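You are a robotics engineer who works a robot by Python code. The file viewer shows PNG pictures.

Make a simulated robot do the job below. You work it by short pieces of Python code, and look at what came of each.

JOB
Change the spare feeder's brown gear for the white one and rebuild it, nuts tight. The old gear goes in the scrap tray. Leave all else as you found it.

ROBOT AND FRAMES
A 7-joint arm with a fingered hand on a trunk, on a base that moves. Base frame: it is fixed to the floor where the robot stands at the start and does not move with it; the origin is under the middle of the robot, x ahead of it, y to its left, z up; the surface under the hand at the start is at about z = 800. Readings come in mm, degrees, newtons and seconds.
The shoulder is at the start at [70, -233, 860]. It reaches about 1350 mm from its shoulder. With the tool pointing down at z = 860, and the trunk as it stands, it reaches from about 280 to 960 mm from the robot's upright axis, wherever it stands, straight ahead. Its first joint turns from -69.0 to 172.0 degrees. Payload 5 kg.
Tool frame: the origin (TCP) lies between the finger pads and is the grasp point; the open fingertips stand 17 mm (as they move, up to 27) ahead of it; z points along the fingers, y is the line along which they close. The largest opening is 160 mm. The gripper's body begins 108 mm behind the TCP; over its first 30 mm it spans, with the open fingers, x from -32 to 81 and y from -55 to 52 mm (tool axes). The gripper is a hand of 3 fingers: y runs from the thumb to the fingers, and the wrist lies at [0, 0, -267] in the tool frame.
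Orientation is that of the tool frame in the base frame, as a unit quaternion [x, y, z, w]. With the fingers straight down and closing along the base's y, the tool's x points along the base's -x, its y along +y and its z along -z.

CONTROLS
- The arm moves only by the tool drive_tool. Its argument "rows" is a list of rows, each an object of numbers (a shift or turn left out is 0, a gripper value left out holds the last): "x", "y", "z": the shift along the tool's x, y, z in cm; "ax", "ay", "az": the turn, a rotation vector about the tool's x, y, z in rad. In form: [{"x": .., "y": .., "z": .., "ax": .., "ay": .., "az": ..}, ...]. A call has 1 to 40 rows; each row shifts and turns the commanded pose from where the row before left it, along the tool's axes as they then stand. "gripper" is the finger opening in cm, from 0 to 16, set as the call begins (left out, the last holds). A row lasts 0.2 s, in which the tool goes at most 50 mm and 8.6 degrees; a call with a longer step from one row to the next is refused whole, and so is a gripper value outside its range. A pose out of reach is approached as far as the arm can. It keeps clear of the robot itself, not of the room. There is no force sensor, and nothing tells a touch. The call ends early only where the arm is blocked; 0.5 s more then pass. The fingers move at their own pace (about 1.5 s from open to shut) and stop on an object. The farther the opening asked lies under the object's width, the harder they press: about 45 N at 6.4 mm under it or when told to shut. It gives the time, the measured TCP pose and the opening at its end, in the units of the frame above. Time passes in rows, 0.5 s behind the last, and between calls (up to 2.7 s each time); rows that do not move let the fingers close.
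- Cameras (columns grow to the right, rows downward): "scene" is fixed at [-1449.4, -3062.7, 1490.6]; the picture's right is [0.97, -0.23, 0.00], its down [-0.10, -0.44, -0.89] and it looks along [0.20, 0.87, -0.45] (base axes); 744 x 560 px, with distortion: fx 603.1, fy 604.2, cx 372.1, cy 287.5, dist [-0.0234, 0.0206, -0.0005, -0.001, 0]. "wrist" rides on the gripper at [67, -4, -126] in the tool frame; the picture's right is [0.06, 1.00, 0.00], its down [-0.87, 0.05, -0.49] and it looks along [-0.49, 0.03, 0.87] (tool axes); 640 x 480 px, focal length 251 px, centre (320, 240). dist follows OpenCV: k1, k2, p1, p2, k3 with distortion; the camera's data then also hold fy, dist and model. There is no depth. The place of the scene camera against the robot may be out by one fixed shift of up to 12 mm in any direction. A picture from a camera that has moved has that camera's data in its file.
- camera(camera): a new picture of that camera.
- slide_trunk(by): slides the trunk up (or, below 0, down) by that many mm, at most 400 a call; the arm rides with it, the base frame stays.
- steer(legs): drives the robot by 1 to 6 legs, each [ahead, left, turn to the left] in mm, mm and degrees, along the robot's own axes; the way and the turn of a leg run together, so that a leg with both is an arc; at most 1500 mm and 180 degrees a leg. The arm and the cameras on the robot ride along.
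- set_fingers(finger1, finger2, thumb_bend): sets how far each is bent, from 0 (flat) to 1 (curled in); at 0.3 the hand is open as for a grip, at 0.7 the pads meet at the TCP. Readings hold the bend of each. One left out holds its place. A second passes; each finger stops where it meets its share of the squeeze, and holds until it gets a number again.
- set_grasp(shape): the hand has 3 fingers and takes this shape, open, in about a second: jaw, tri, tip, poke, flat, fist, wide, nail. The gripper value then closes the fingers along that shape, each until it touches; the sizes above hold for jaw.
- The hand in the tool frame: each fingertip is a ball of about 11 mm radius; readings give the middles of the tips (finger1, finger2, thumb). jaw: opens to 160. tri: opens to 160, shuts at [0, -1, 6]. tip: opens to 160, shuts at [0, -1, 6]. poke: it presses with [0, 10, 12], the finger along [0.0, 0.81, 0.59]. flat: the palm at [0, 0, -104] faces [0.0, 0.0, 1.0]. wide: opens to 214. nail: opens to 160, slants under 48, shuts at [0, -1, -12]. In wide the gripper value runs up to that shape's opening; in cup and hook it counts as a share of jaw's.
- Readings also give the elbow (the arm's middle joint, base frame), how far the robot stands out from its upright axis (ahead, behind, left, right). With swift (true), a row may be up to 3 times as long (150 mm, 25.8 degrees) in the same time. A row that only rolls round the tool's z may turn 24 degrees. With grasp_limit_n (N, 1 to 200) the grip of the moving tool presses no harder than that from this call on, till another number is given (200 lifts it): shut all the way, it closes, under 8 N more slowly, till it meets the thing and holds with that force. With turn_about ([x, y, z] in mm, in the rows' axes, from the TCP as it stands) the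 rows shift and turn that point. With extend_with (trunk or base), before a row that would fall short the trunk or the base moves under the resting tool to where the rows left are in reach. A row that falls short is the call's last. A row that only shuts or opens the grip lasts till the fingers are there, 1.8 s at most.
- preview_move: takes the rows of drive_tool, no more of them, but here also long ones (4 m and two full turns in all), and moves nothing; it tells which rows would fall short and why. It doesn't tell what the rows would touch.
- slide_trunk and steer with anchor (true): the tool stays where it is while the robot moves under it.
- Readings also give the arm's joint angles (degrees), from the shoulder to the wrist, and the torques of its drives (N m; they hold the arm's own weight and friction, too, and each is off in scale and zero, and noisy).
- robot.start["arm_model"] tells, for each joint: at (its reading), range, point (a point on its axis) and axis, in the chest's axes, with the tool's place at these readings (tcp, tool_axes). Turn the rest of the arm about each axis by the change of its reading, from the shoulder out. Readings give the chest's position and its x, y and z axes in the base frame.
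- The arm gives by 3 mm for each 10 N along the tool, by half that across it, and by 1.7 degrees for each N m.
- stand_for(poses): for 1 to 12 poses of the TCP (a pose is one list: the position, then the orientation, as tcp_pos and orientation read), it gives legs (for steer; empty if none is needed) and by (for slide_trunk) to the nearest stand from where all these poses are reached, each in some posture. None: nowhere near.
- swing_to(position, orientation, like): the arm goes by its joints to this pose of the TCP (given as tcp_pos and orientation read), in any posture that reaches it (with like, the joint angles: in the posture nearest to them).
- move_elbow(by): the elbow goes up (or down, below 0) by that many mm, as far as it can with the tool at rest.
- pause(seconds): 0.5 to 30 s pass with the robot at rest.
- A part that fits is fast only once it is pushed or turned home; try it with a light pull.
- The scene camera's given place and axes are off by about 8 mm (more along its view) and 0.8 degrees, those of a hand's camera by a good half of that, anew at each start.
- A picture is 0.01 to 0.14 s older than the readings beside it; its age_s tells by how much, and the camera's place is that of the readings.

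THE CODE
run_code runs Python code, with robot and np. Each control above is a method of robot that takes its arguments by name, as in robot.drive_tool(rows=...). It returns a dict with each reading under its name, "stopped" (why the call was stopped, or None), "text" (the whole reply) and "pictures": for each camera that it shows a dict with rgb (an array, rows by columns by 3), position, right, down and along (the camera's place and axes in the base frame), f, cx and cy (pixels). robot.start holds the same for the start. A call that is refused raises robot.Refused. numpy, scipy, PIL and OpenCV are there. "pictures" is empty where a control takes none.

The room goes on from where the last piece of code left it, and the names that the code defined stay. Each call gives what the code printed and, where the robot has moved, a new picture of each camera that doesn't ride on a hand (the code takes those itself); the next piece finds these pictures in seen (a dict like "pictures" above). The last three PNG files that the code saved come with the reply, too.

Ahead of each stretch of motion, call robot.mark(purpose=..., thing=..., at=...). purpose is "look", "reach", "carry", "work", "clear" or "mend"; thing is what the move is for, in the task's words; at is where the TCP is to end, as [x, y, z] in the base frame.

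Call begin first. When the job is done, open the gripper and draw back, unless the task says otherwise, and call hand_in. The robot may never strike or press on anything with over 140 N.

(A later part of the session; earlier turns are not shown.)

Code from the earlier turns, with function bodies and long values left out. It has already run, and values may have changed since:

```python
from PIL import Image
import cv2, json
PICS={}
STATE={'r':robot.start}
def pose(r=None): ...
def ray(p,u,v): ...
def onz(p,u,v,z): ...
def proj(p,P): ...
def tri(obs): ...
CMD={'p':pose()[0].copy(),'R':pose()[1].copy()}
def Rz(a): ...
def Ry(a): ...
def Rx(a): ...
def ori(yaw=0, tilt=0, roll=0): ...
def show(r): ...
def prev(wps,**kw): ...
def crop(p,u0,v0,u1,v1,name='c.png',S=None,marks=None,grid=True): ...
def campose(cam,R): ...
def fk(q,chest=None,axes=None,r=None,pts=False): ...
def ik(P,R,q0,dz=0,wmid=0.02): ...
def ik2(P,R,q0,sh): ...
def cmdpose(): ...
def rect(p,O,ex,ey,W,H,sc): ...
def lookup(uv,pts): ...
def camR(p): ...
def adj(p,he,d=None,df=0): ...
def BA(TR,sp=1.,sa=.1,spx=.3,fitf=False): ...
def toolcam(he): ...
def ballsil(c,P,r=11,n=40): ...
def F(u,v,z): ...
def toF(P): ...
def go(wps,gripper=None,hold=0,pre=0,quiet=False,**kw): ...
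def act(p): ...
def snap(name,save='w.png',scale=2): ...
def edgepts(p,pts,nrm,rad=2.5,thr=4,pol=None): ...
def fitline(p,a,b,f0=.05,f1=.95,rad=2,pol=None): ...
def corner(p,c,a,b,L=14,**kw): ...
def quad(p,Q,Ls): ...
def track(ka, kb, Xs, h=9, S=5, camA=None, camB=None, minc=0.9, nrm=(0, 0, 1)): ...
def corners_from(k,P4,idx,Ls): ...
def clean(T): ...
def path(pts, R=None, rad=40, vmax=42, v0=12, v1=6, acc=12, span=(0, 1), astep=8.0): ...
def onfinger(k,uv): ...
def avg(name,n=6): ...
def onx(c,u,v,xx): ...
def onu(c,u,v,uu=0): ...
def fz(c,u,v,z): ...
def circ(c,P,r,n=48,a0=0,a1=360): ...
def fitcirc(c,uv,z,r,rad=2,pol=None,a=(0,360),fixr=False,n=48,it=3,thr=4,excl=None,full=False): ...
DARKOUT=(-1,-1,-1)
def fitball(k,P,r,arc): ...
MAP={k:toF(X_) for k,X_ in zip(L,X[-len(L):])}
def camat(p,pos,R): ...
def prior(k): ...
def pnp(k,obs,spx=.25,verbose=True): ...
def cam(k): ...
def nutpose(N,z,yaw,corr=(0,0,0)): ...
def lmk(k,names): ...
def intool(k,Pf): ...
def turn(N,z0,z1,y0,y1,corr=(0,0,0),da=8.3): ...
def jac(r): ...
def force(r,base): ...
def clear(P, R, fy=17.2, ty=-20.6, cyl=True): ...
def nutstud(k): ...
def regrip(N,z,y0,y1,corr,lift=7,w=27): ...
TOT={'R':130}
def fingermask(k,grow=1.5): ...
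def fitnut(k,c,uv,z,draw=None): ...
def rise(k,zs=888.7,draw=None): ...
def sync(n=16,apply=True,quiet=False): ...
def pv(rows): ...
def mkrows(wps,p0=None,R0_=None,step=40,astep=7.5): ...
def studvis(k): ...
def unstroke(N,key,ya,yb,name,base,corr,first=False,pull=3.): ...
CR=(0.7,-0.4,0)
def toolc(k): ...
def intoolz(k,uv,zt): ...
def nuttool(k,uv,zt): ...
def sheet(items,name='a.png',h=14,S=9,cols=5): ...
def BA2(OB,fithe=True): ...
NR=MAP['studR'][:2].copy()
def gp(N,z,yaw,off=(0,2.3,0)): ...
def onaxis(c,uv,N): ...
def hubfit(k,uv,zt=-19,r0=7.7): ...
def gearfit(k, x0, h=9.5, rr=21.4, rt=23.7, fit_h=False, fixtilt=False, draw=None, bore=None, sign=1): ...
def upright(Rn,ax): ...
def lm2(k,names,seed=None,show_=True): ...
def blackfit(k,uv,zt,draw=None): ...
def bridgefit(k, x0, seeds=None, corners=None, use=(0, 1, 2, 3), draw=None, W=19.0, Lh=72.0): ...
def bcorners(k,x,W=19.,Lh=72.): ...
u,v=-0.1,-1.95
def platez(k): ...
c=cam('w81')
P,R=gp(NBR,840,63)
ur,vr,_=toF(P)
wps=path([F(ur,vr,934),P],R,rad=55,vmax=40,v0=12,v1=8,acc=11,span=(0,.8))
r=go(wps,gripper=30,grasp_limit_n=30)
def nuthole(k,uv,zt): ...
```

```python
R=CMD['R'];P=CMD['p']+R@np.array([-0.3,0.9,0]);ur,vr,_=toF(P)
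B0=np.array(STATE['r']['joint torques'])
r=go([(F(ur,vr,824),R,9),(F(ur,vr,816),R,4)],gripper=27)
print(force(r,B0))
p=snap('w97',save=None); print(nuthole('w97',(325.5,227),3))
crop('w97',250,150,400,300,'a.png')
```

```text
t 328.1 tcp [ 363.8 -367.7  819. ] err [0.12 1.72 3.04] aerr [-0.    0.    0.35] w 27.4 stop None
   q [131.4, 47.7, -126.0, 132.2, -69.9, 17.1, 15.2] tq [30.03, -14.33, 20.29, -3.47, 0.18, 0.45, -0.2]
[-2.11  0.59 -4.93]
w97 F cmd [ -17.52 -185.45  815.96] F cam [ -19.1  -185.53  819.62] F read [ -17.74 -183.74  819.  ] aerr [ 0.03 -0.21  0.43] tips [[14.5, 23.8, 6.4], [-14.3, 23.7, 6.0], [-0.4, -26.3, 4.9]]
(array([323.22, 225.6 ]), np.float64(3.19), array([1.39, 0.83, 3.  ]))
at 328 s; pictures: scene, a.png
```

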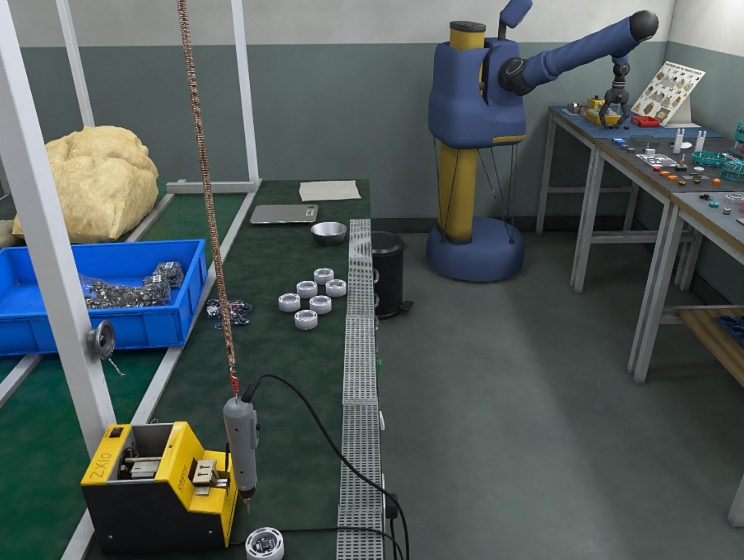

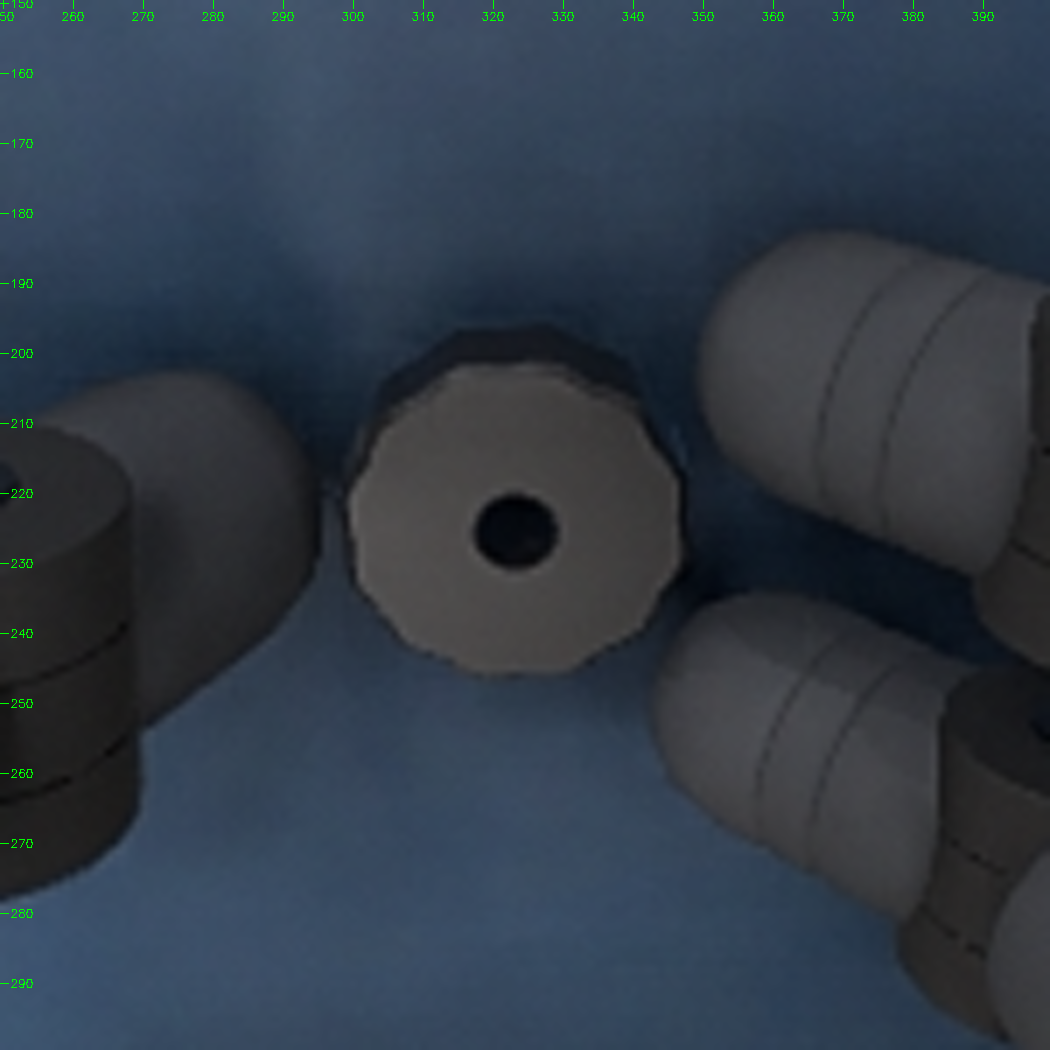

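```python
def nutout(k,uv,zt,draw=None):
    c=toolc(k);ex=fingermask(k)
    P,r_,E,res=fitcirc(c,uv,-zt,13.1,rad=2,n=144,excl=ex,full=True,thr=4,pol=(-1,-1,-1))
    if draw: crop(c,285,185,365,265,draw,marks=E)
    return (P*[1,-1,-1]).round(2),round(r_,2),len(E)
for k,uv,zt in (('w96',(326.6,212),26.),('w97',(323.2,225.6),5.),('w39',(325.5,228.4),3.),('w48',(324.2,227.3),3.)):
    print(k,nutout(k,uv,zt,draw='a.png' if k=='w97' else None))
Image.fromarray((np.hstack([cv2.resize(PICS[k]['rgb'][180:280,270:380],None,fx=4,fy=4,interpolation=cv2.INTER_CUBIC) for k in ('w97','w39','w47')]).astype(float)*1.7).clip(0,255).astype(np.uint8)).save('b.png')
```

```text
w96 (array([ 0.08,  3.15, 26.  ]), np.float64(13.04), 144)
w97 (array([0.65, 0.85, 5.  ]), np.float64(13.04), 144)
w39 (array([0.3 , 1.78, 3.  ]), np.float64(13.39), 61)
w48 (array([-2.03,  2.64,  3.  ]), np.float64(13.41), 95)
at 328 s; pictures: a.png, b.png
```

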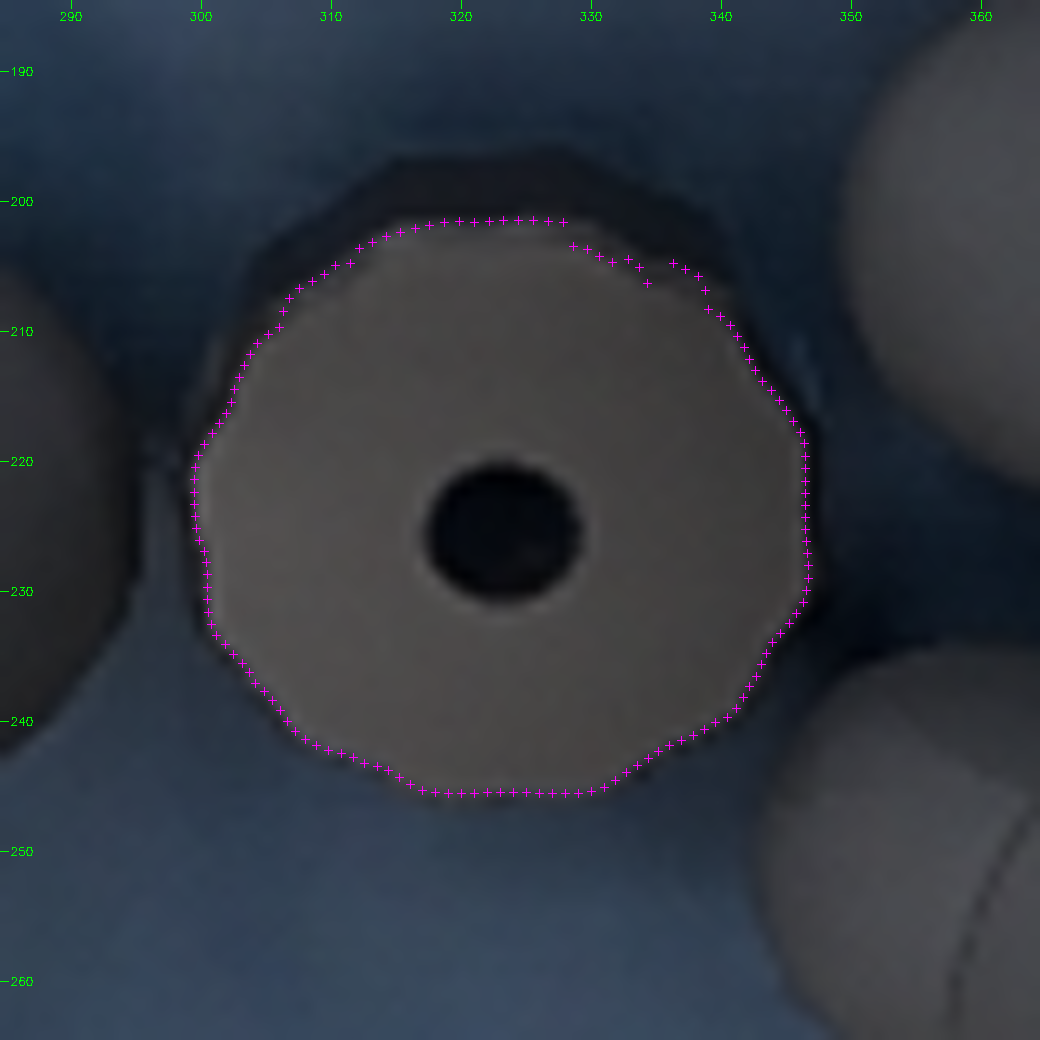

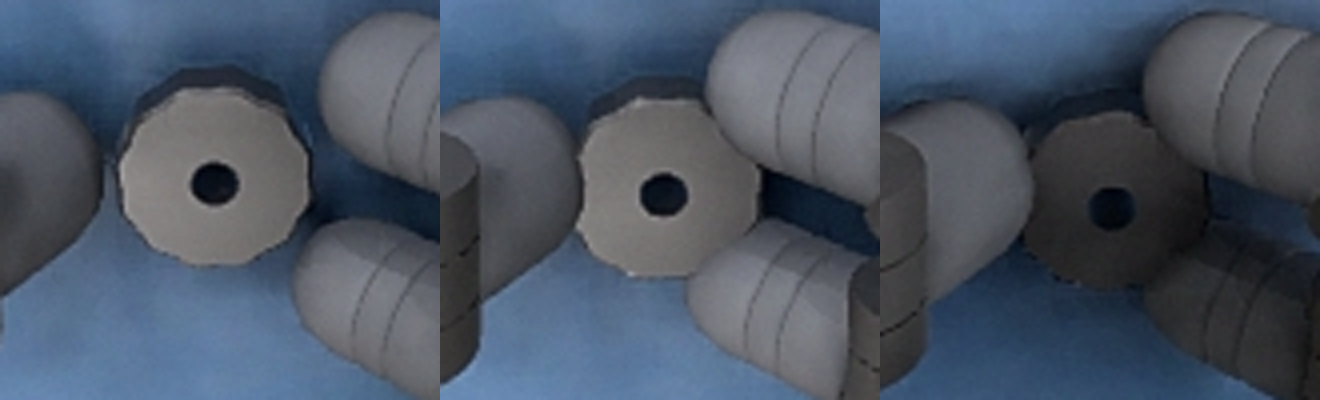

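```python
r=go([(F(ur+.4,vr-.3,817.2),R)],gripper=0,grasp_limit_n=10,hold=2)
p=snap('w98',save=None); print(nuthole('w98',(325.5,227),4))
robot.mark(purpose='carry',thing='the first thumb nut onto its stud',at=[float(x) for x in nutpose(NR,893,63,CR)[0]])
r=go([(F(ur+.4,vr-.3,823),R,6),(F(ur+.4,vr-.3,838),R,8)])
p=snap('w99',save=None); avg('w99',3); print(nuthole('w99',(325.5,227),4))
Image.fromarray((np.hstack([cv2.resize(PICS[k]['rgb'][180:280,270:380],None,fx=4,fy=4,interpolation=cv2.INTER_CUBIC) for k in ('w98','w99','w38')]).astype(float)*1.7).clip(0,255).astype(np.uint8)).save('b.png')
print(nutout('w99',(325.5,227),4,draw='a.png'))
```

```text
t 329.2 tcp [ 363.8 -370.6  819.3] err [-0.24 -0.78  2.14] aerr [ 0.12 -0.19  0.25] w 17.2 stop None
   q [131.5, 47.8, -126.0, 132.2, -69.9, 17.0, 15.1] tq [28.41, -13.83, 19.99, -3.11, 0.02, 0.82, -0.22]
w98 F cmd [ -17.09 -185.77  817.16] F cam [ -17.12 -184.41  819.48] F read [ -17.17 -186.58  819.3 ] aerr [ 0.03 -0.33  0.43] tips [[14.5, 19.1, 5.5], [-14.7, 17.6, 6.1], [-0.5, -22.2, 5.3]]
(array([323.43, 226.22]), np.float64(3.23), array([0.53, 1.02, 4.  ]))
t 330.3 tcp [ 363.6 -369.5  838.3] err [-0.43  0.32  0.34] aerr [ 0.06 -0.1   0.35] w 17.2 stop None
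   q [133.5, 47.8, -125.8, 131.9, -70.5, 19.4, 14.8] tq [30.62, -14.38, 22.43, -5.56, -0.12, 0.18, -0.06]
w99 F cmd [ -17.09 -185.77  837.96] F cam [ -17.18 -185.25  837.76] F read [ -17.58 -185.54  838.3 ] aerr [ 0.07 -0.17  0.41] tips [[14.8, 18.0, 5.7], [-14.4, 16.6, 5.8], [0.1, -20.7, 5.2]]
[71, 71, 72, 74]
(array([324.24, 226.65]), np.float64(3.2), array([0.3 , 1.47, 4.  ]))
(array([0.94, 1.13, 4.  ]), np.float64(13.2), 67)
at 330 s; pictures: scene, b.png, a.png
```

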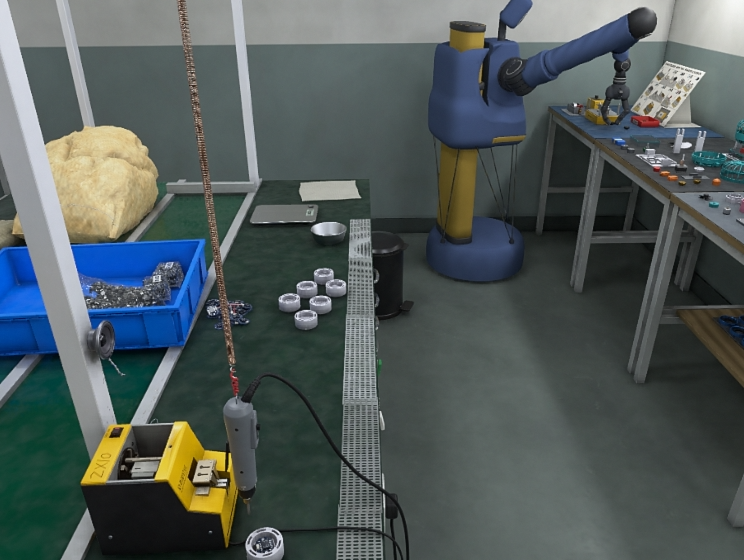

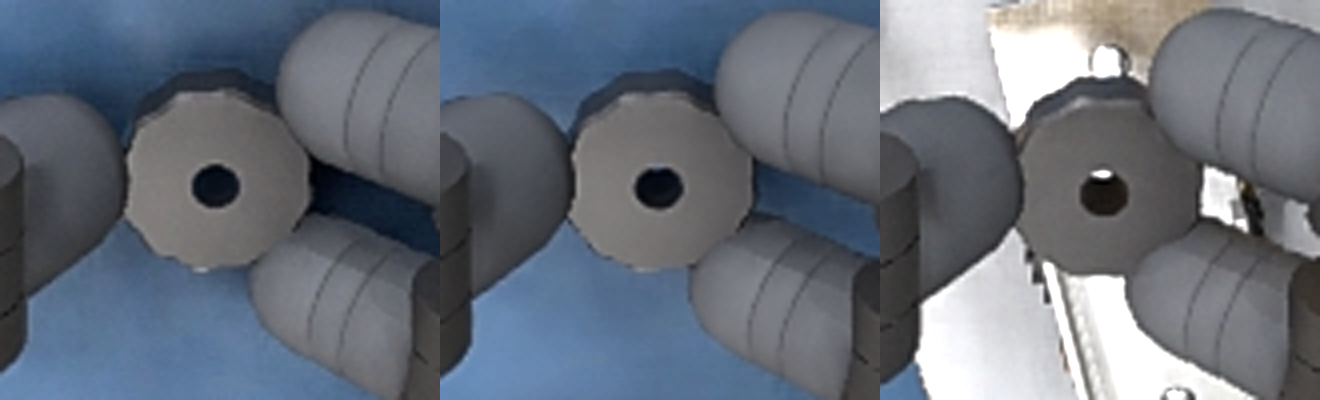

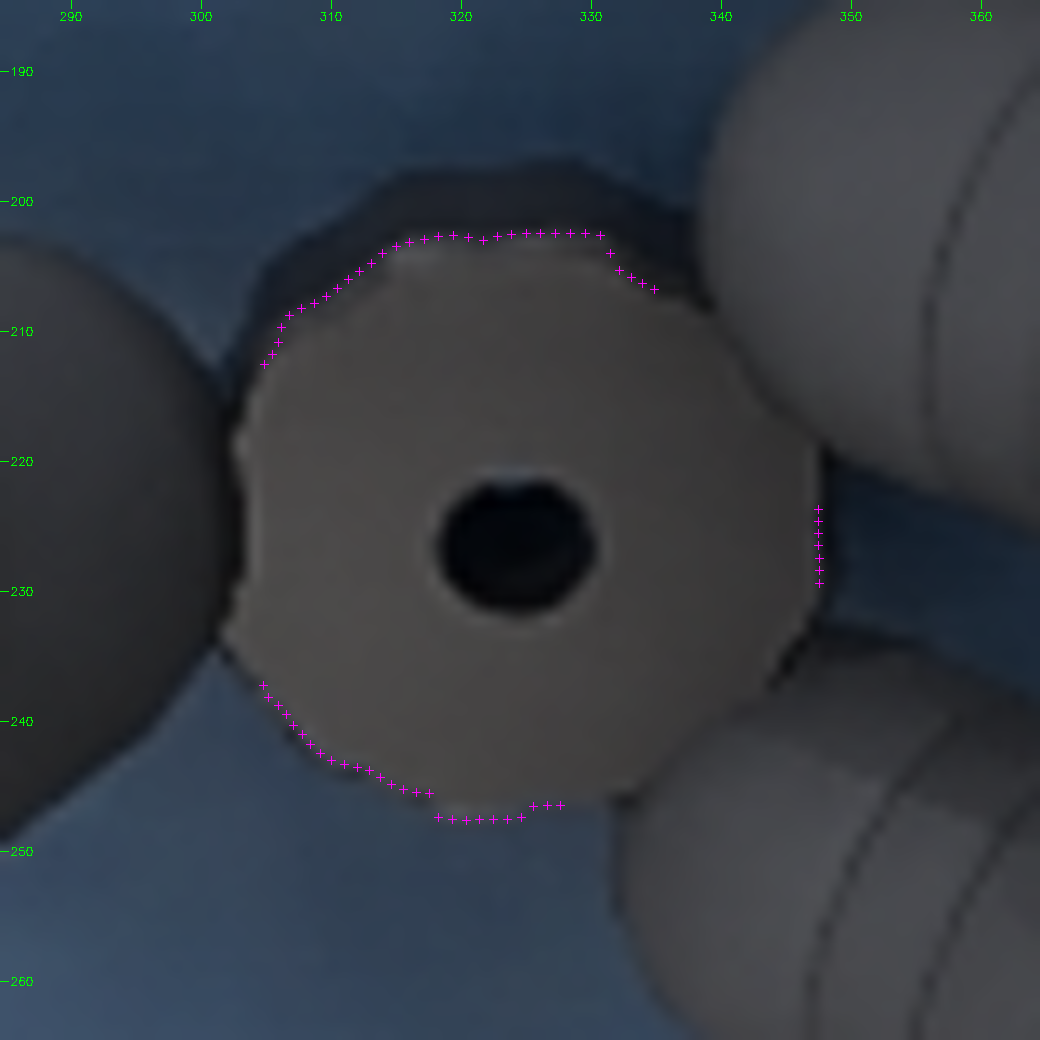

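```python
R=ori(63);P=F(NR[0]+.5,NR[1]-.5,909)-R@np.array([0.2,1.5,0]);u,v,_=toF(P)
wps=path([F(ur+.4,vr-.3,934),F(u,v,934),P],R,rad=[45,20],vmax=34,v0=10,v1=5,acc=9)
print([toF(w[0]).round(0).tolist() for w in wps])
r=go(wps,hold=1)
p=snap('w100'); avg('w100',3); print(nuthole('w100',(324.3,226.6),4))
L=lm2('w100',['studL','pinFR','pinNR','pinFL','pinNL','axB','axK'])
```

```text
[[-17.0, -186.0, 848.0], [-17.0, -186.0, 866.0], [-17.0, -186.0, 893.0], [-15.0, -175.0, 922.0], [-11.0, -146.0, 934.0], [-6.0, -113.0, 934.0], [-1.0, -83.0, 934.0], [2.0, -64.0, 927.0], [2.0, -61.0, 914.0], [2.0, -61.0, 909.0]]
t 332.6 tcp [ 405.6 -252.6  908.9] err [-2.01 -1.54 -0.07] aerr [-0.    0.    0.35] w 17.1 stop None
   q [133.8, 34.7, -118.6, 124.0, -69.0, 27.9, 21.9] tq [35.54, -9.09, 23.44, -8.03, -0.05, -0.07, -0.14]
w100 F cmd [  2.36 -60.78 908.97] F cam [  0.34 -60.94 909.1 ] F read [  0.7  -62.68 908.9 ] aerr [0.12 0.06 0.35] tips [[14.8, 18.0, 5.7], [-14.4, 16.6, 5.8], [0.1, -20.7, 5.2]]
[71, 76, 83, 71]
(array([324.24, 226.71]), np.float64(3.21), array([0.26, 1.47, 4.  ]))
   studL [349.52 342.38] [350.52 343.43] 1.91
pinFR nofit
   pinNR [411.38 169.3 ] [412.38 168.68] 2.97
   pinFL [296.26 380.19] [296.34 378.98] 1.94
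   pinNL [416.31 365.96] [417.04 365.9 ] 3.54
   axB [340.88 296.19] [341.63 293.78] 1.47
   axK [333.03 259.79] [333.07 260.76] 1.13
at 333 s; pictures: scene, w.png, b.png
```

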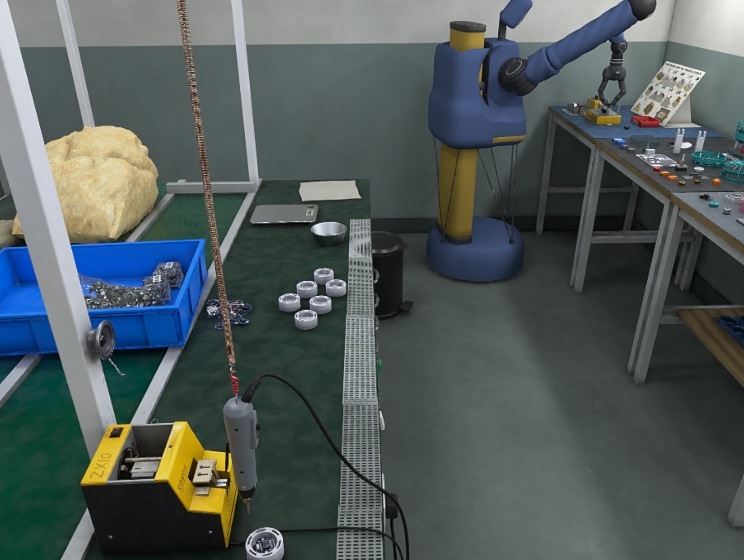

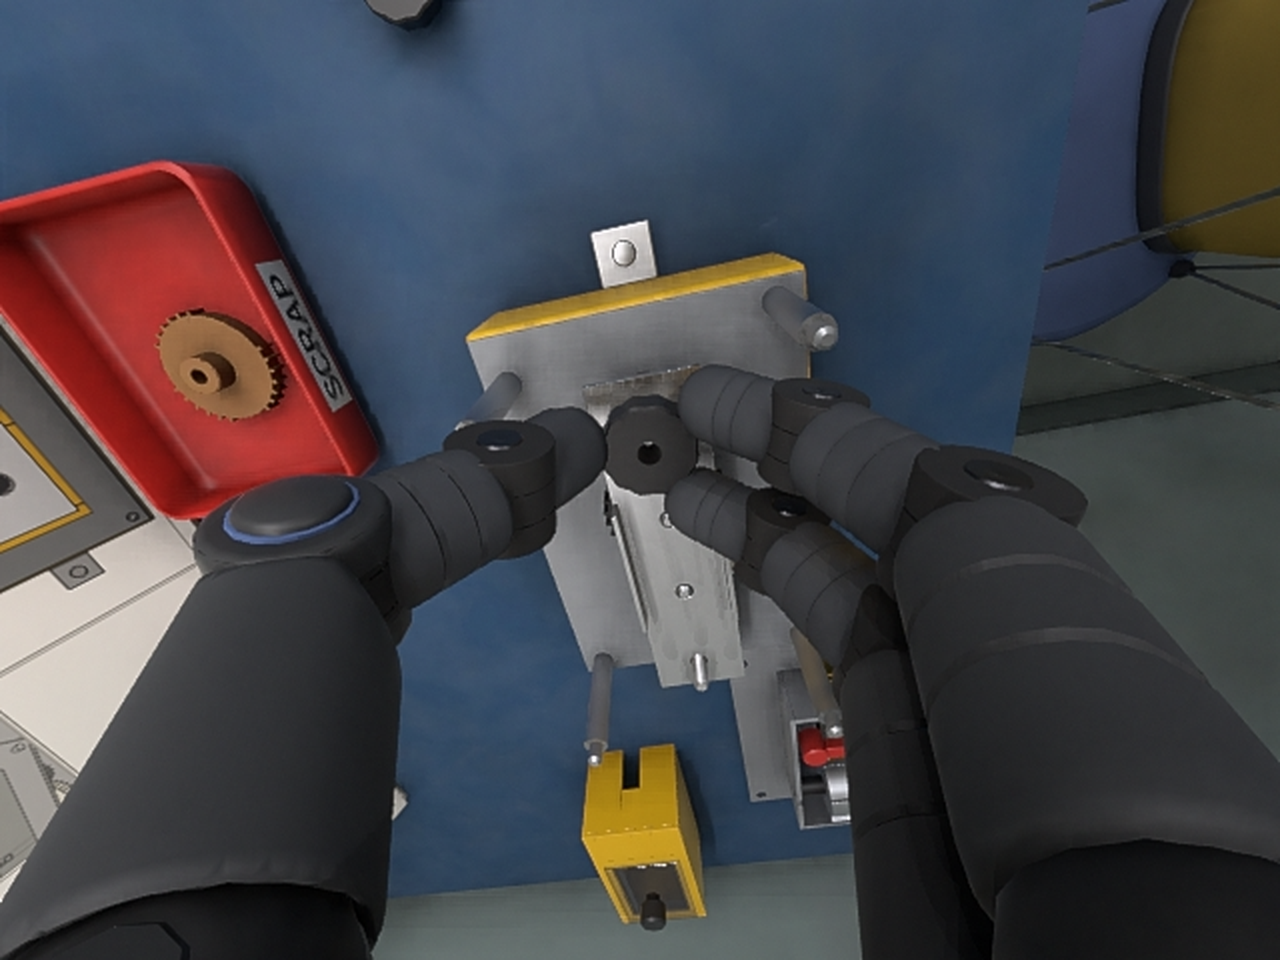

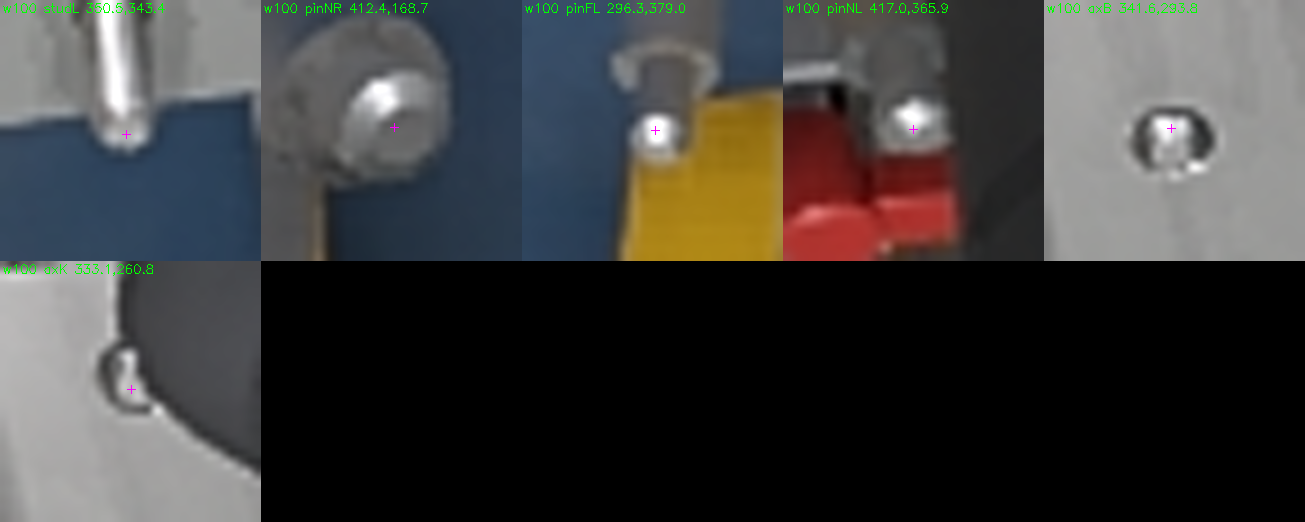

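```python
c=cam('w100');q,r_=fitcirc(c,(311.6,126.3),805.8,4.5,rad=2,pol=DARKOUT);print(q,r_,proj(c,F(*MAP['rivR'])))
obs=dict(studL=(350.5,343.4),pinNR=(413.0,169.3),pinFL=(296.5,380.8),pinNL=(417.2,367),axB=(341.7,296.2),rivR=q)
pnp('w100',[(MAP[n],np.array(q)) for n,q in obs.items()])
print(intool('w100',MAP['studR']))
c=cam('w100');sheet([('w100',n,proj(c,F(*MAP[n]))[0]) for n in obs],'a.png',cols=3,S=13)
```

```text
[311.33 126.15] 4.004705326943873 [[311.09 126.05]]
w100 pnp F [  1.03 -61.73 908.26] true-cmd [-1.33 -0.95 -0.71] ang [0.01 0.05 0.36] d [ 0.52 -0.03 -0.74 -0.04  0.01  0.01] res px 0.53
[-1.46  1.07 20.33]
at 333 s; pictures: a.png
```

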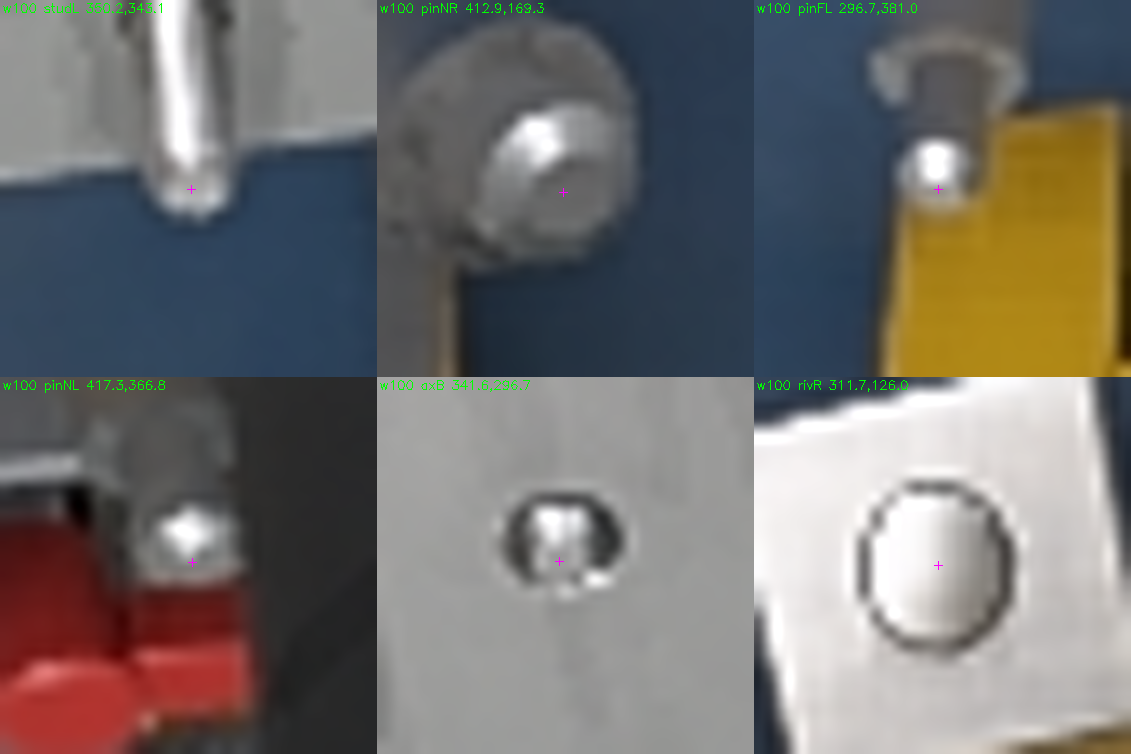

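```python
u,v,z=toF(CMD['p']);u+=.55;v+=1.0
B0=np.array(STATE['r']['joint torques'])
r=go([(F(u,v,908),R,2),(F(u,v,902),R,1.5),(F(u,v,897),R,2.5)])
print(force(r,B0))
p=snap('w101',save=None); print(nuthole('w101',(324.3,226.6),4))
crop('w101',270,170,390,290,'a.png')
```

```text
t 334.4 tcp [ 408.6 -249.3  896.9] err [ 0.22  0.92 -0.07] aerr [-0.    0.    0.35] w 17.1 stop None
   q [132.7, 34.5, -118.7, 124.1, -68.7, 26.8, 22.1] tq [35.88, -9.1, 23.29, -7.92, 0.0, -0.49, -0.2]
[ 1.45  0.32 -0.68]
w101 F cmd [  2.95 -59.8  896.97] F cam [  2.23 -59.67 897.88] F read [  2.99 -58.85 896.9 ] aerr [ 0.07 -0.01  0.31] tips [[14.4, 19.5, 5.6], [-15.1, 17.4, 4.8], [0.1, -20.7, 5.2]]
(array([324.68, 226.66]), np.float64(3.19), array([0.3 , 1.71, 4.  ]))
at 334 s; pictures: scene, a.png
```

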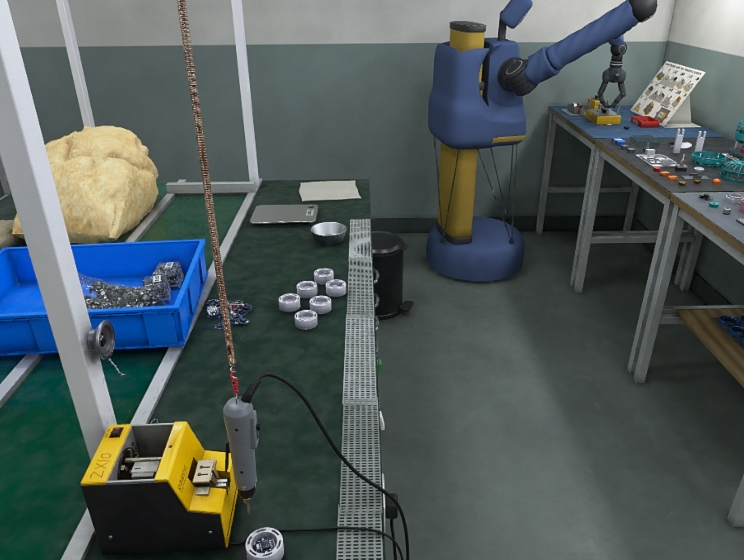

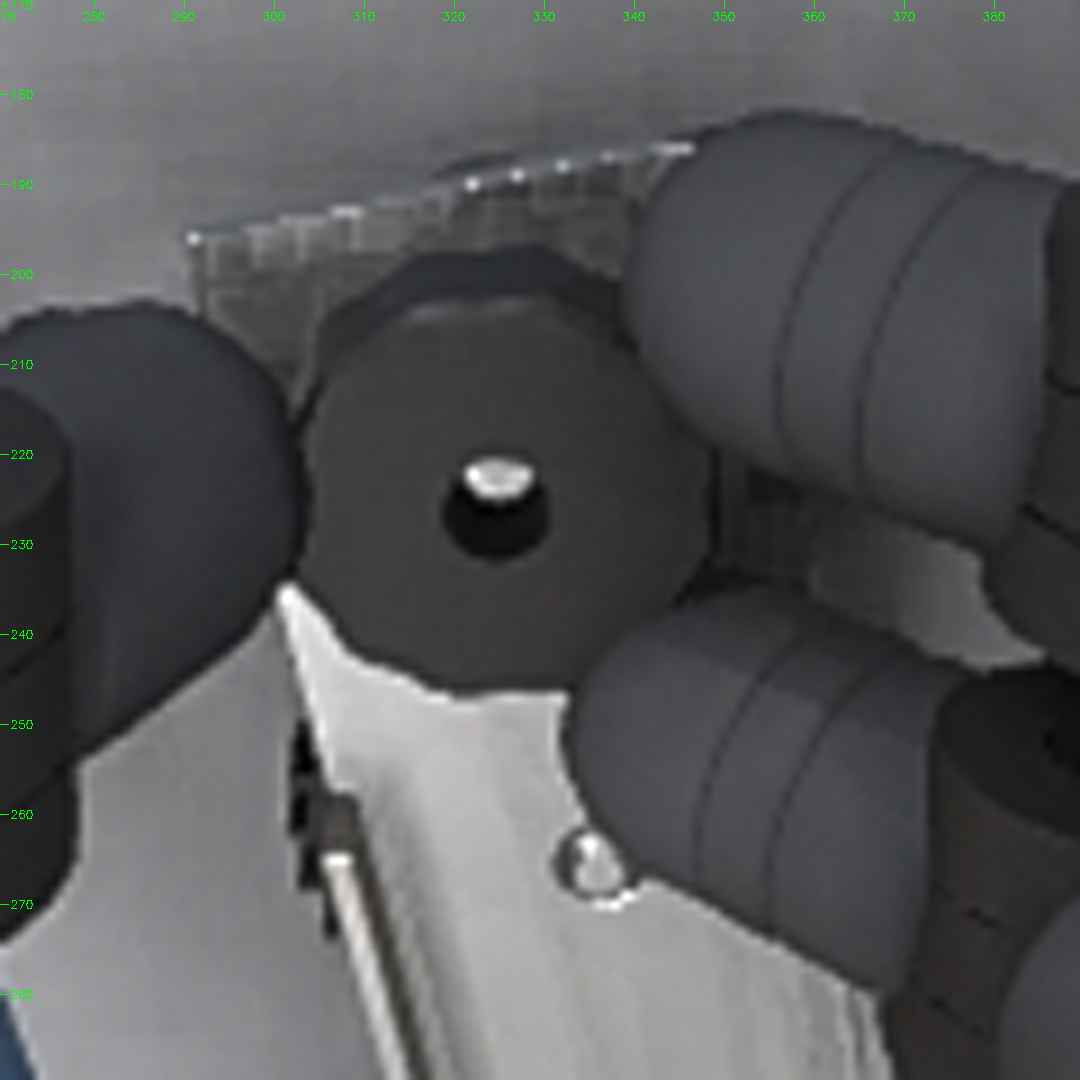

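```python
robot.mark(purpose='work',thing='the first thumb nut: screw it on',at=[float(x) for x in nutpose(NR,890,-75,CR)[0]])
CR2=(0.5,-0.1,0)
wps=[nutpose(NR,894.8,63,CR2),nutpose(NR,892.8,63,CR2)]+turn(NR,892.8,892.4,63,-75,CR2)
r=go(wps,gripper=0,grasp_limit_n=18)
TOT['Ron']=138
print(force(r,B0))
p=snap('w102',save=None); print(nuthole('w102',(324.7,226.6),4))
crop('w102',270,170,390,290,'a.png')
```

```text
t 338.5 tcp [ 403.7 -251.1  894.4] err [-0.23 -0.37  2.03] aerr [0.32 0.04 0.28] w 15.5 stop None
   q [130.3, 35.9, -115.5, 124.6, -71.3, 25.9, 160.2] tq [32.93, -9.32, 20.54, -4.59, -0.41, 0.62, -0.15]
[-2.53 -1.41 -5.78]
w102 F cmd [ -1.31 -61.17 892.37] F cam [ -0.96 -60.62 896.55] F read [ -1.46 -61.58 894.4 ] aerr [0.22 0.01 0.28] tips [[15.5, 18.1, 5.7], [-15.2, 17.1, 5.9], [-0.6, -20.0, 5.2]]
(array([325.33, 226.34]), np.float64(3.49), array([0.52, 2.05, 4.  ]))
at 338 s; pictures: scene, a.png
```

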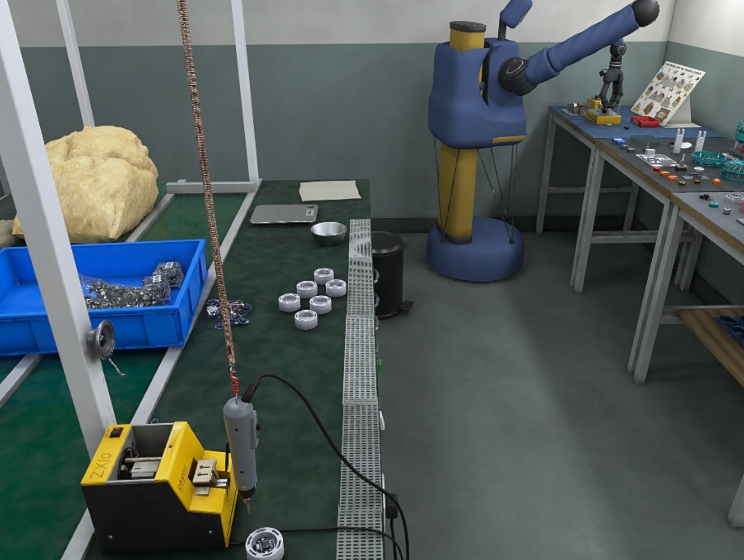

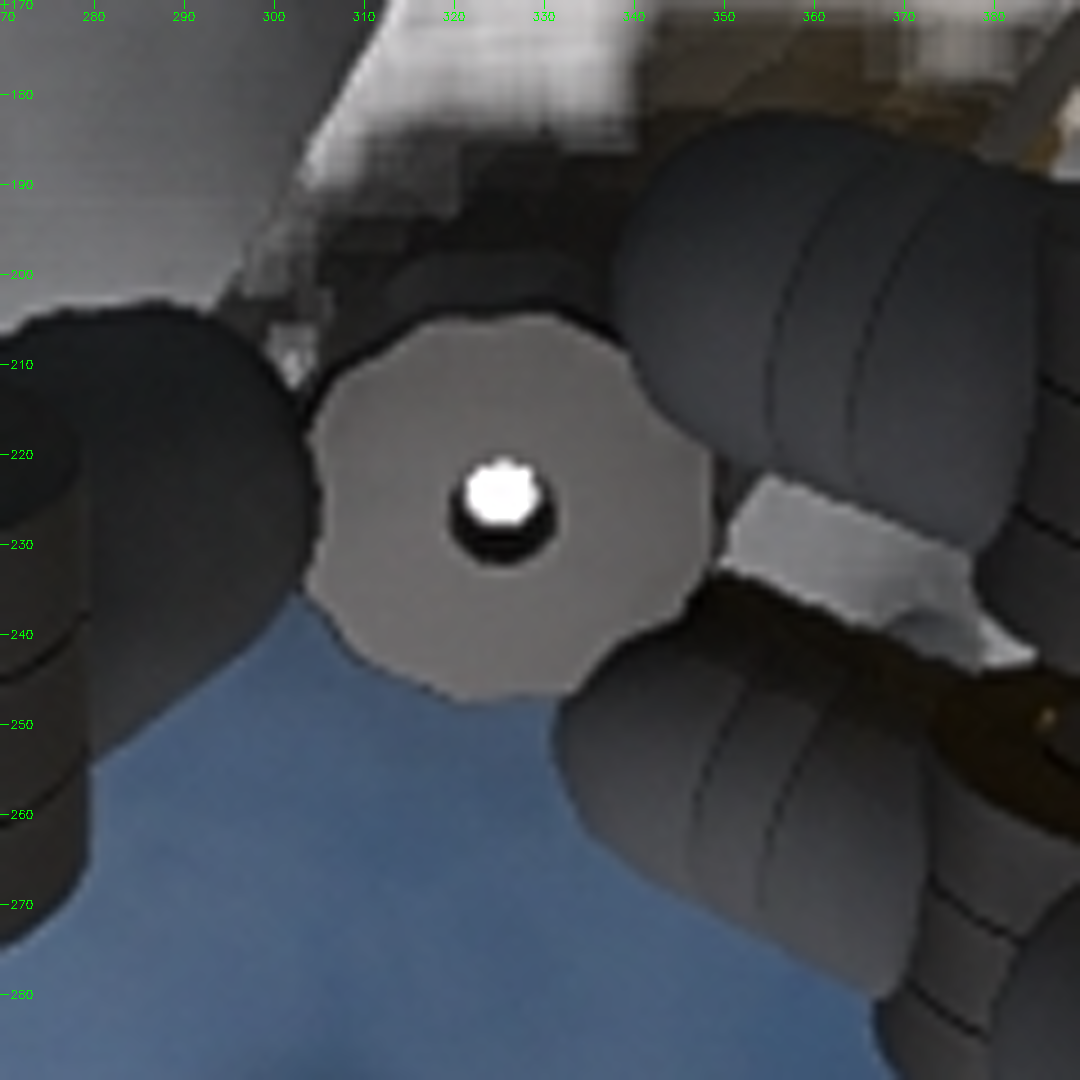

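```python
def eturn(N,z0,z1,y0,y1,corr,steps=(8,14,18,20,20,20,18,13,7)):
    ts=np.cumsum(steps)/np.sum(steps)
    return [nutpose(N,z0+(z1-z0)*t,y0+(y1-y0)*t,corr)+(49,25) for t in ts]
def depth(k):
    # stud top against the nut's hole, in pixels (0 = flush)
    c=toolc(k);g=cv2.cvtColor(PICS[k]['rgb'],cv2.COLOR_RGB2GRAY).astype(float)
    a,ra=fitcirc(c,(325.3,225.5),-3.7,2.15,rad=2,pol=DARKOUT)
    P,r_,E,res=fitcirc(c,(325.3,228),-3.7,3.2,rad=1.5,pol=(1,1,1),a=(95,265),fixr=True,full=True)
    b=proj(c,P)[0];print(k,'stud',a.round(2),round(ra,2),'hole',b.round(2),'d',(b-a).round(2));return (b-a)[1]
def onstroke(N,key,ya,yb,name,base,corr,z=890.6,fast=True,lim=25,push=.8):
    regrip(N,z,yb,ya,corr)
    w=eturn(N,z,z-push,ya,yb,corr) if fast else turn(N,z,z-push,ya,yb,corr)
    r=go(w,gripper=0,grasp_limit_n=lim,pre=1,quiet=True,**(dict(swift=True) if fast else {}));TOT[key]+=ya-yb
    p=snap(name,save=None);print('total',TOT[key],'force',force(r,base).round(1),'t7',r['joint torques'][6],'w',r['width'],'t',r['time'] if 'time' in r else '')
    try: depth(name)
    except Exception as e: print('nofit',e)
def strip(keys,f='a.png',S=5):
    T=[cv2.resize(PICS[k]['rgb'][195:260,293:358],None,fx=S,fy=S,interpolation=cv2.INTER_CUBIC) for k in keys]
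    while len(T)%4: T.append(T[0]*0)
    Image.fromarray(np.vstack([np.hstack(T[i:i+4]) for i in range(0,len(T),4)])).save(f)
BR2=np.array(STATE['r']['joint torques'])
try: depth('w102')
except Exception as e: print(e)
for i in range(2): onstroke(NR,'Ron',63,-75,'r%d'%(i+2),B0,CR2,z=891.2)
strip(['w102','r2','r3'])
```

```text
w102 stud [325.26 224.42] 2.07 hole [325.31 227.07] d [0.05 2.64]
r2 F cmd [ -1.26 -61.19 890.37] F cam [ -0.36 -60.   890.59] F read [ -1.15 -60.6  890.8 ] aerr [ 0.08 -0.23 -0.02] tips [[14.7, 16.1, 6.0], [-14.5, 17.0, 6.7], [-0.8, -21.2, 5.1]]
total 276 force [ 0.1 -2.1  4.6] t7 -0.33 w 17.1 t 
r2 stud [324.27 228.46] 2.13 hole [324.32 231.32] d [0.05 2.86]
r3 F cmd [ -1.29 -61.24 890.37] F cam [ -2.25 -59.69 892.77] F read [ -2.25 -60.72 890.1 ] aerr [ 0.21 -0.01 -0.03] tips [[15.9, 17.0, 5.1], [-14.6, 18.8, 4.8], [0.4, -20.2, 3.6]]
total 414 force [2.  0.2 3.8] t7 -0.12 w 18.6 t 
r3 stud [324.83 228.39] 2.14 hole [324.85 230.85] d [0.03 2.47]
at 353 s; pictures: scene, a.png
```

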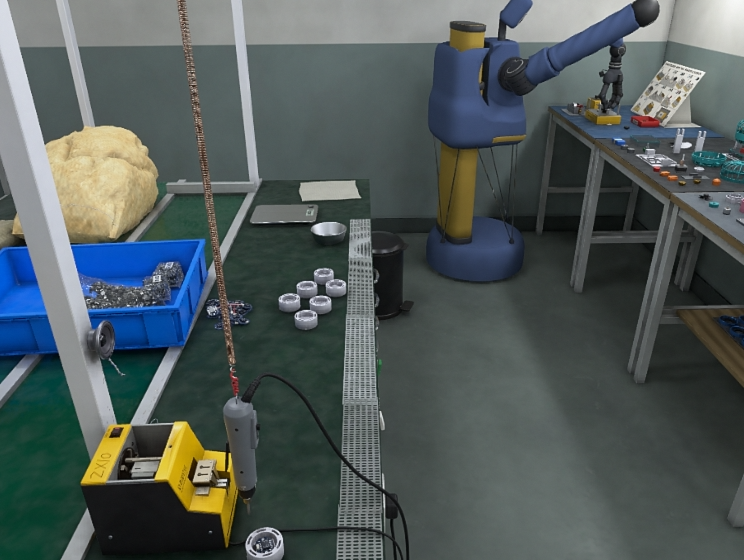

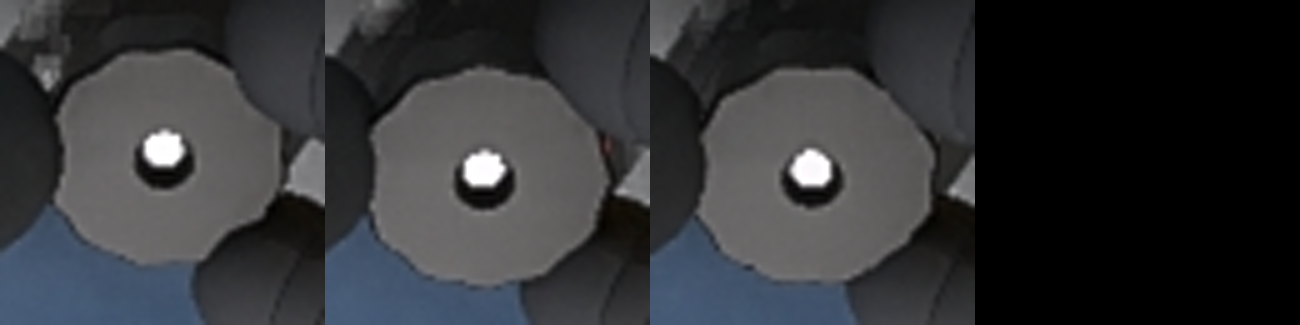

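```python
for i in range(2): onstroke(NR,'Ron',63,-75,'r%d'%(i+4),B0,CR2,z=891.2,push=1.8)
strip(['w102','r2','r3','r4','r5'])
```

```text
r4 F cmd [ -1.24 -61.2  889.37] F cam [ -2.77 -59.54 890.45] F read [ -2.4  -61.97 889.8 ] aerr [ 0.23 -0.01 -0.  ] tips [[15.2, 18.4, 5.0], [-14.9, 17.9, 4.8], [-0.2, -18.8, 3.8]]
total 552 force [ 2.5 -0.3 -3.6] t7 -0.01 w 19.7 t 
r4 stud [326.68 228.08] 2.21 hole [326.76 230.3 ] d [0.08 2.23]
r5 F cmd [ -1.26 -61.18 889.37] F cam [ -1.17 -61.01 890.56] F read [ -2.78 -61.64 890.3 ] aerr [ 0.16 -0.07 -0.24] tips [[14.4, 17.8, 5.0], [-14.1, 16.9, 5.5], [-0.5, -19.8, 3.5]]
total 690 force [-3.1  3.7  2.4] t7 -0.2 w 20.0 t 
r5 stud [325.49 227.84] 2.23 hole [325.51 229.52] d [0.03 1.68]
at 366 s; pictures: scene, a.png
```

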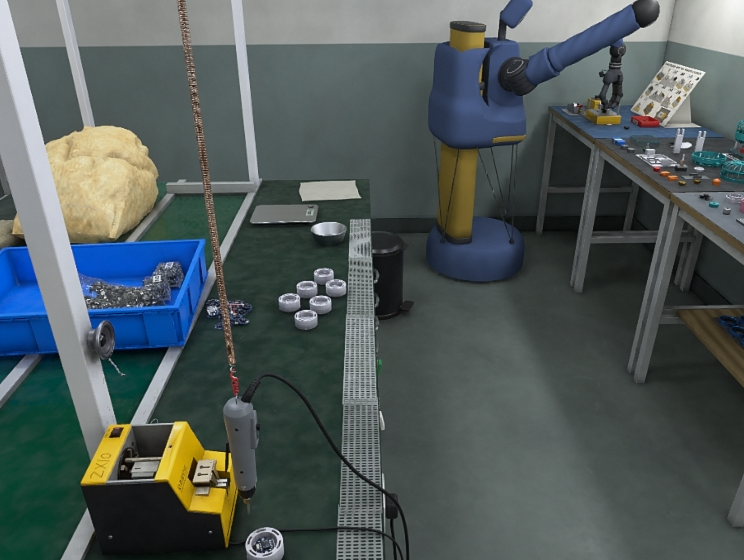

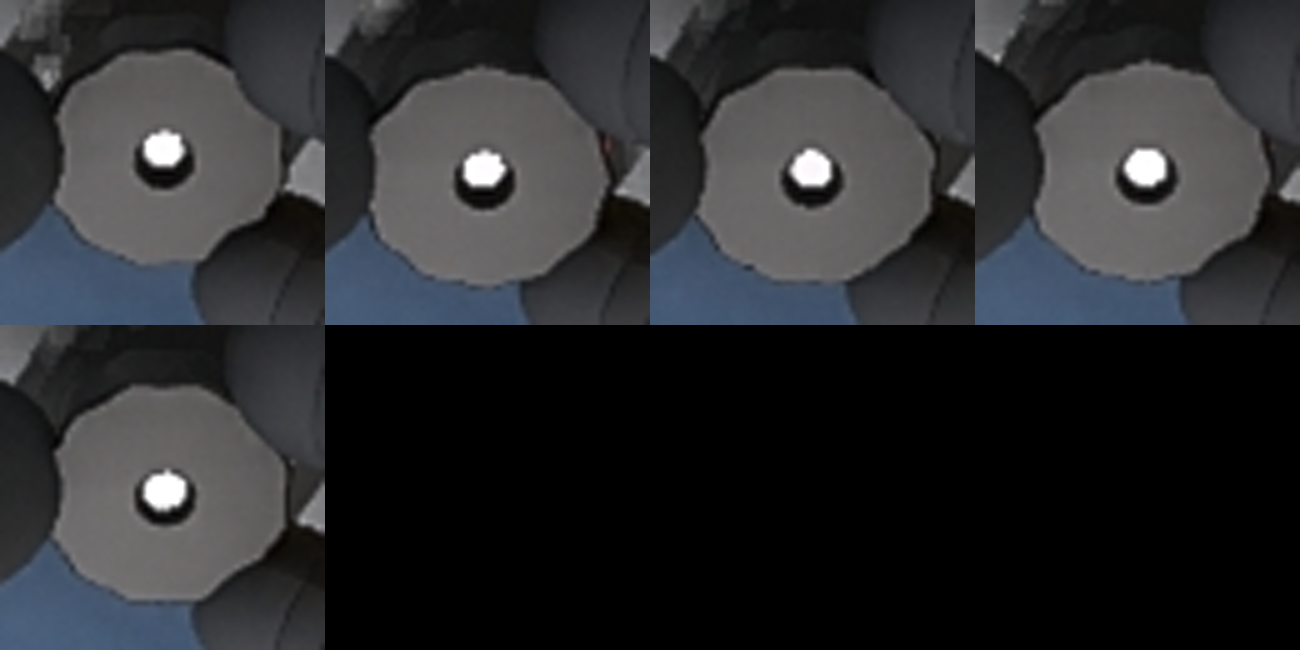

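```python
for i in range(3): onstroke(NR,'Ron',63,-75,'r%d'%(i+6),B0,CR2,z=890.8,push=1.0)
strip(['r5','r6','r7','r8'])
```

```text
r6 F cmd [ -1.31 -61.18 889.77] F cam [ -1.57 -61.39 890.81] F read [ -2.97 -62.19 890.4 ] aerr [-0.01  0.28  0.22] tips [[14.7, 18.3, 4.9], [-14.6, 18.1, 5.6], [-0.2, -18.5, 4.9]]
total 828 force [ 1.2  3.  -1.5] t7 -0.26 w 17.2 t 
r6 stud [326.6  227.21] 2.2 hole [326.57 228.84] d [-0.03  1.63]
r7 F cmd [ -1.34 -61.19 889.77] F cam [ -2.95 -59.94 889.96] F read [ -3.15 -61.31 890.4 ] aerr [0.28 0.1  0.34] tips [[14.0, 17.9, 5.0], [-16.1, 19.0, 5.5], [0.4, -18.3, 4.7]]
total 966 force [ 2.4  2.4 -3.3] t7 -0.3 w 17.3 t 
r7 stud [326.74 228.98] 2.22 hole [326.71 230.05] d [-0.03  1.07]
r8 F cmd [ -1.29 -61.22 889.77] F cam [ -0.94 -60.12 891.69] F read [ -0.83 -61.66 890.9 ] aerr [-0.08 -0.29 -0.13] tips [[15.5, 17.0, 5.6], [-14.9, 17.3, 6.4], [-0.4, -19.9, 5.9]]
total 1104 force [-3.7 -0.5 -2.2] t7 0.1 w 16.9 t 
r8 stud [325.15 227.67] 2.17 hole [325.04 228.52] d [-0.11  0.85]
at 385 s; pictures: scene, a.png
```

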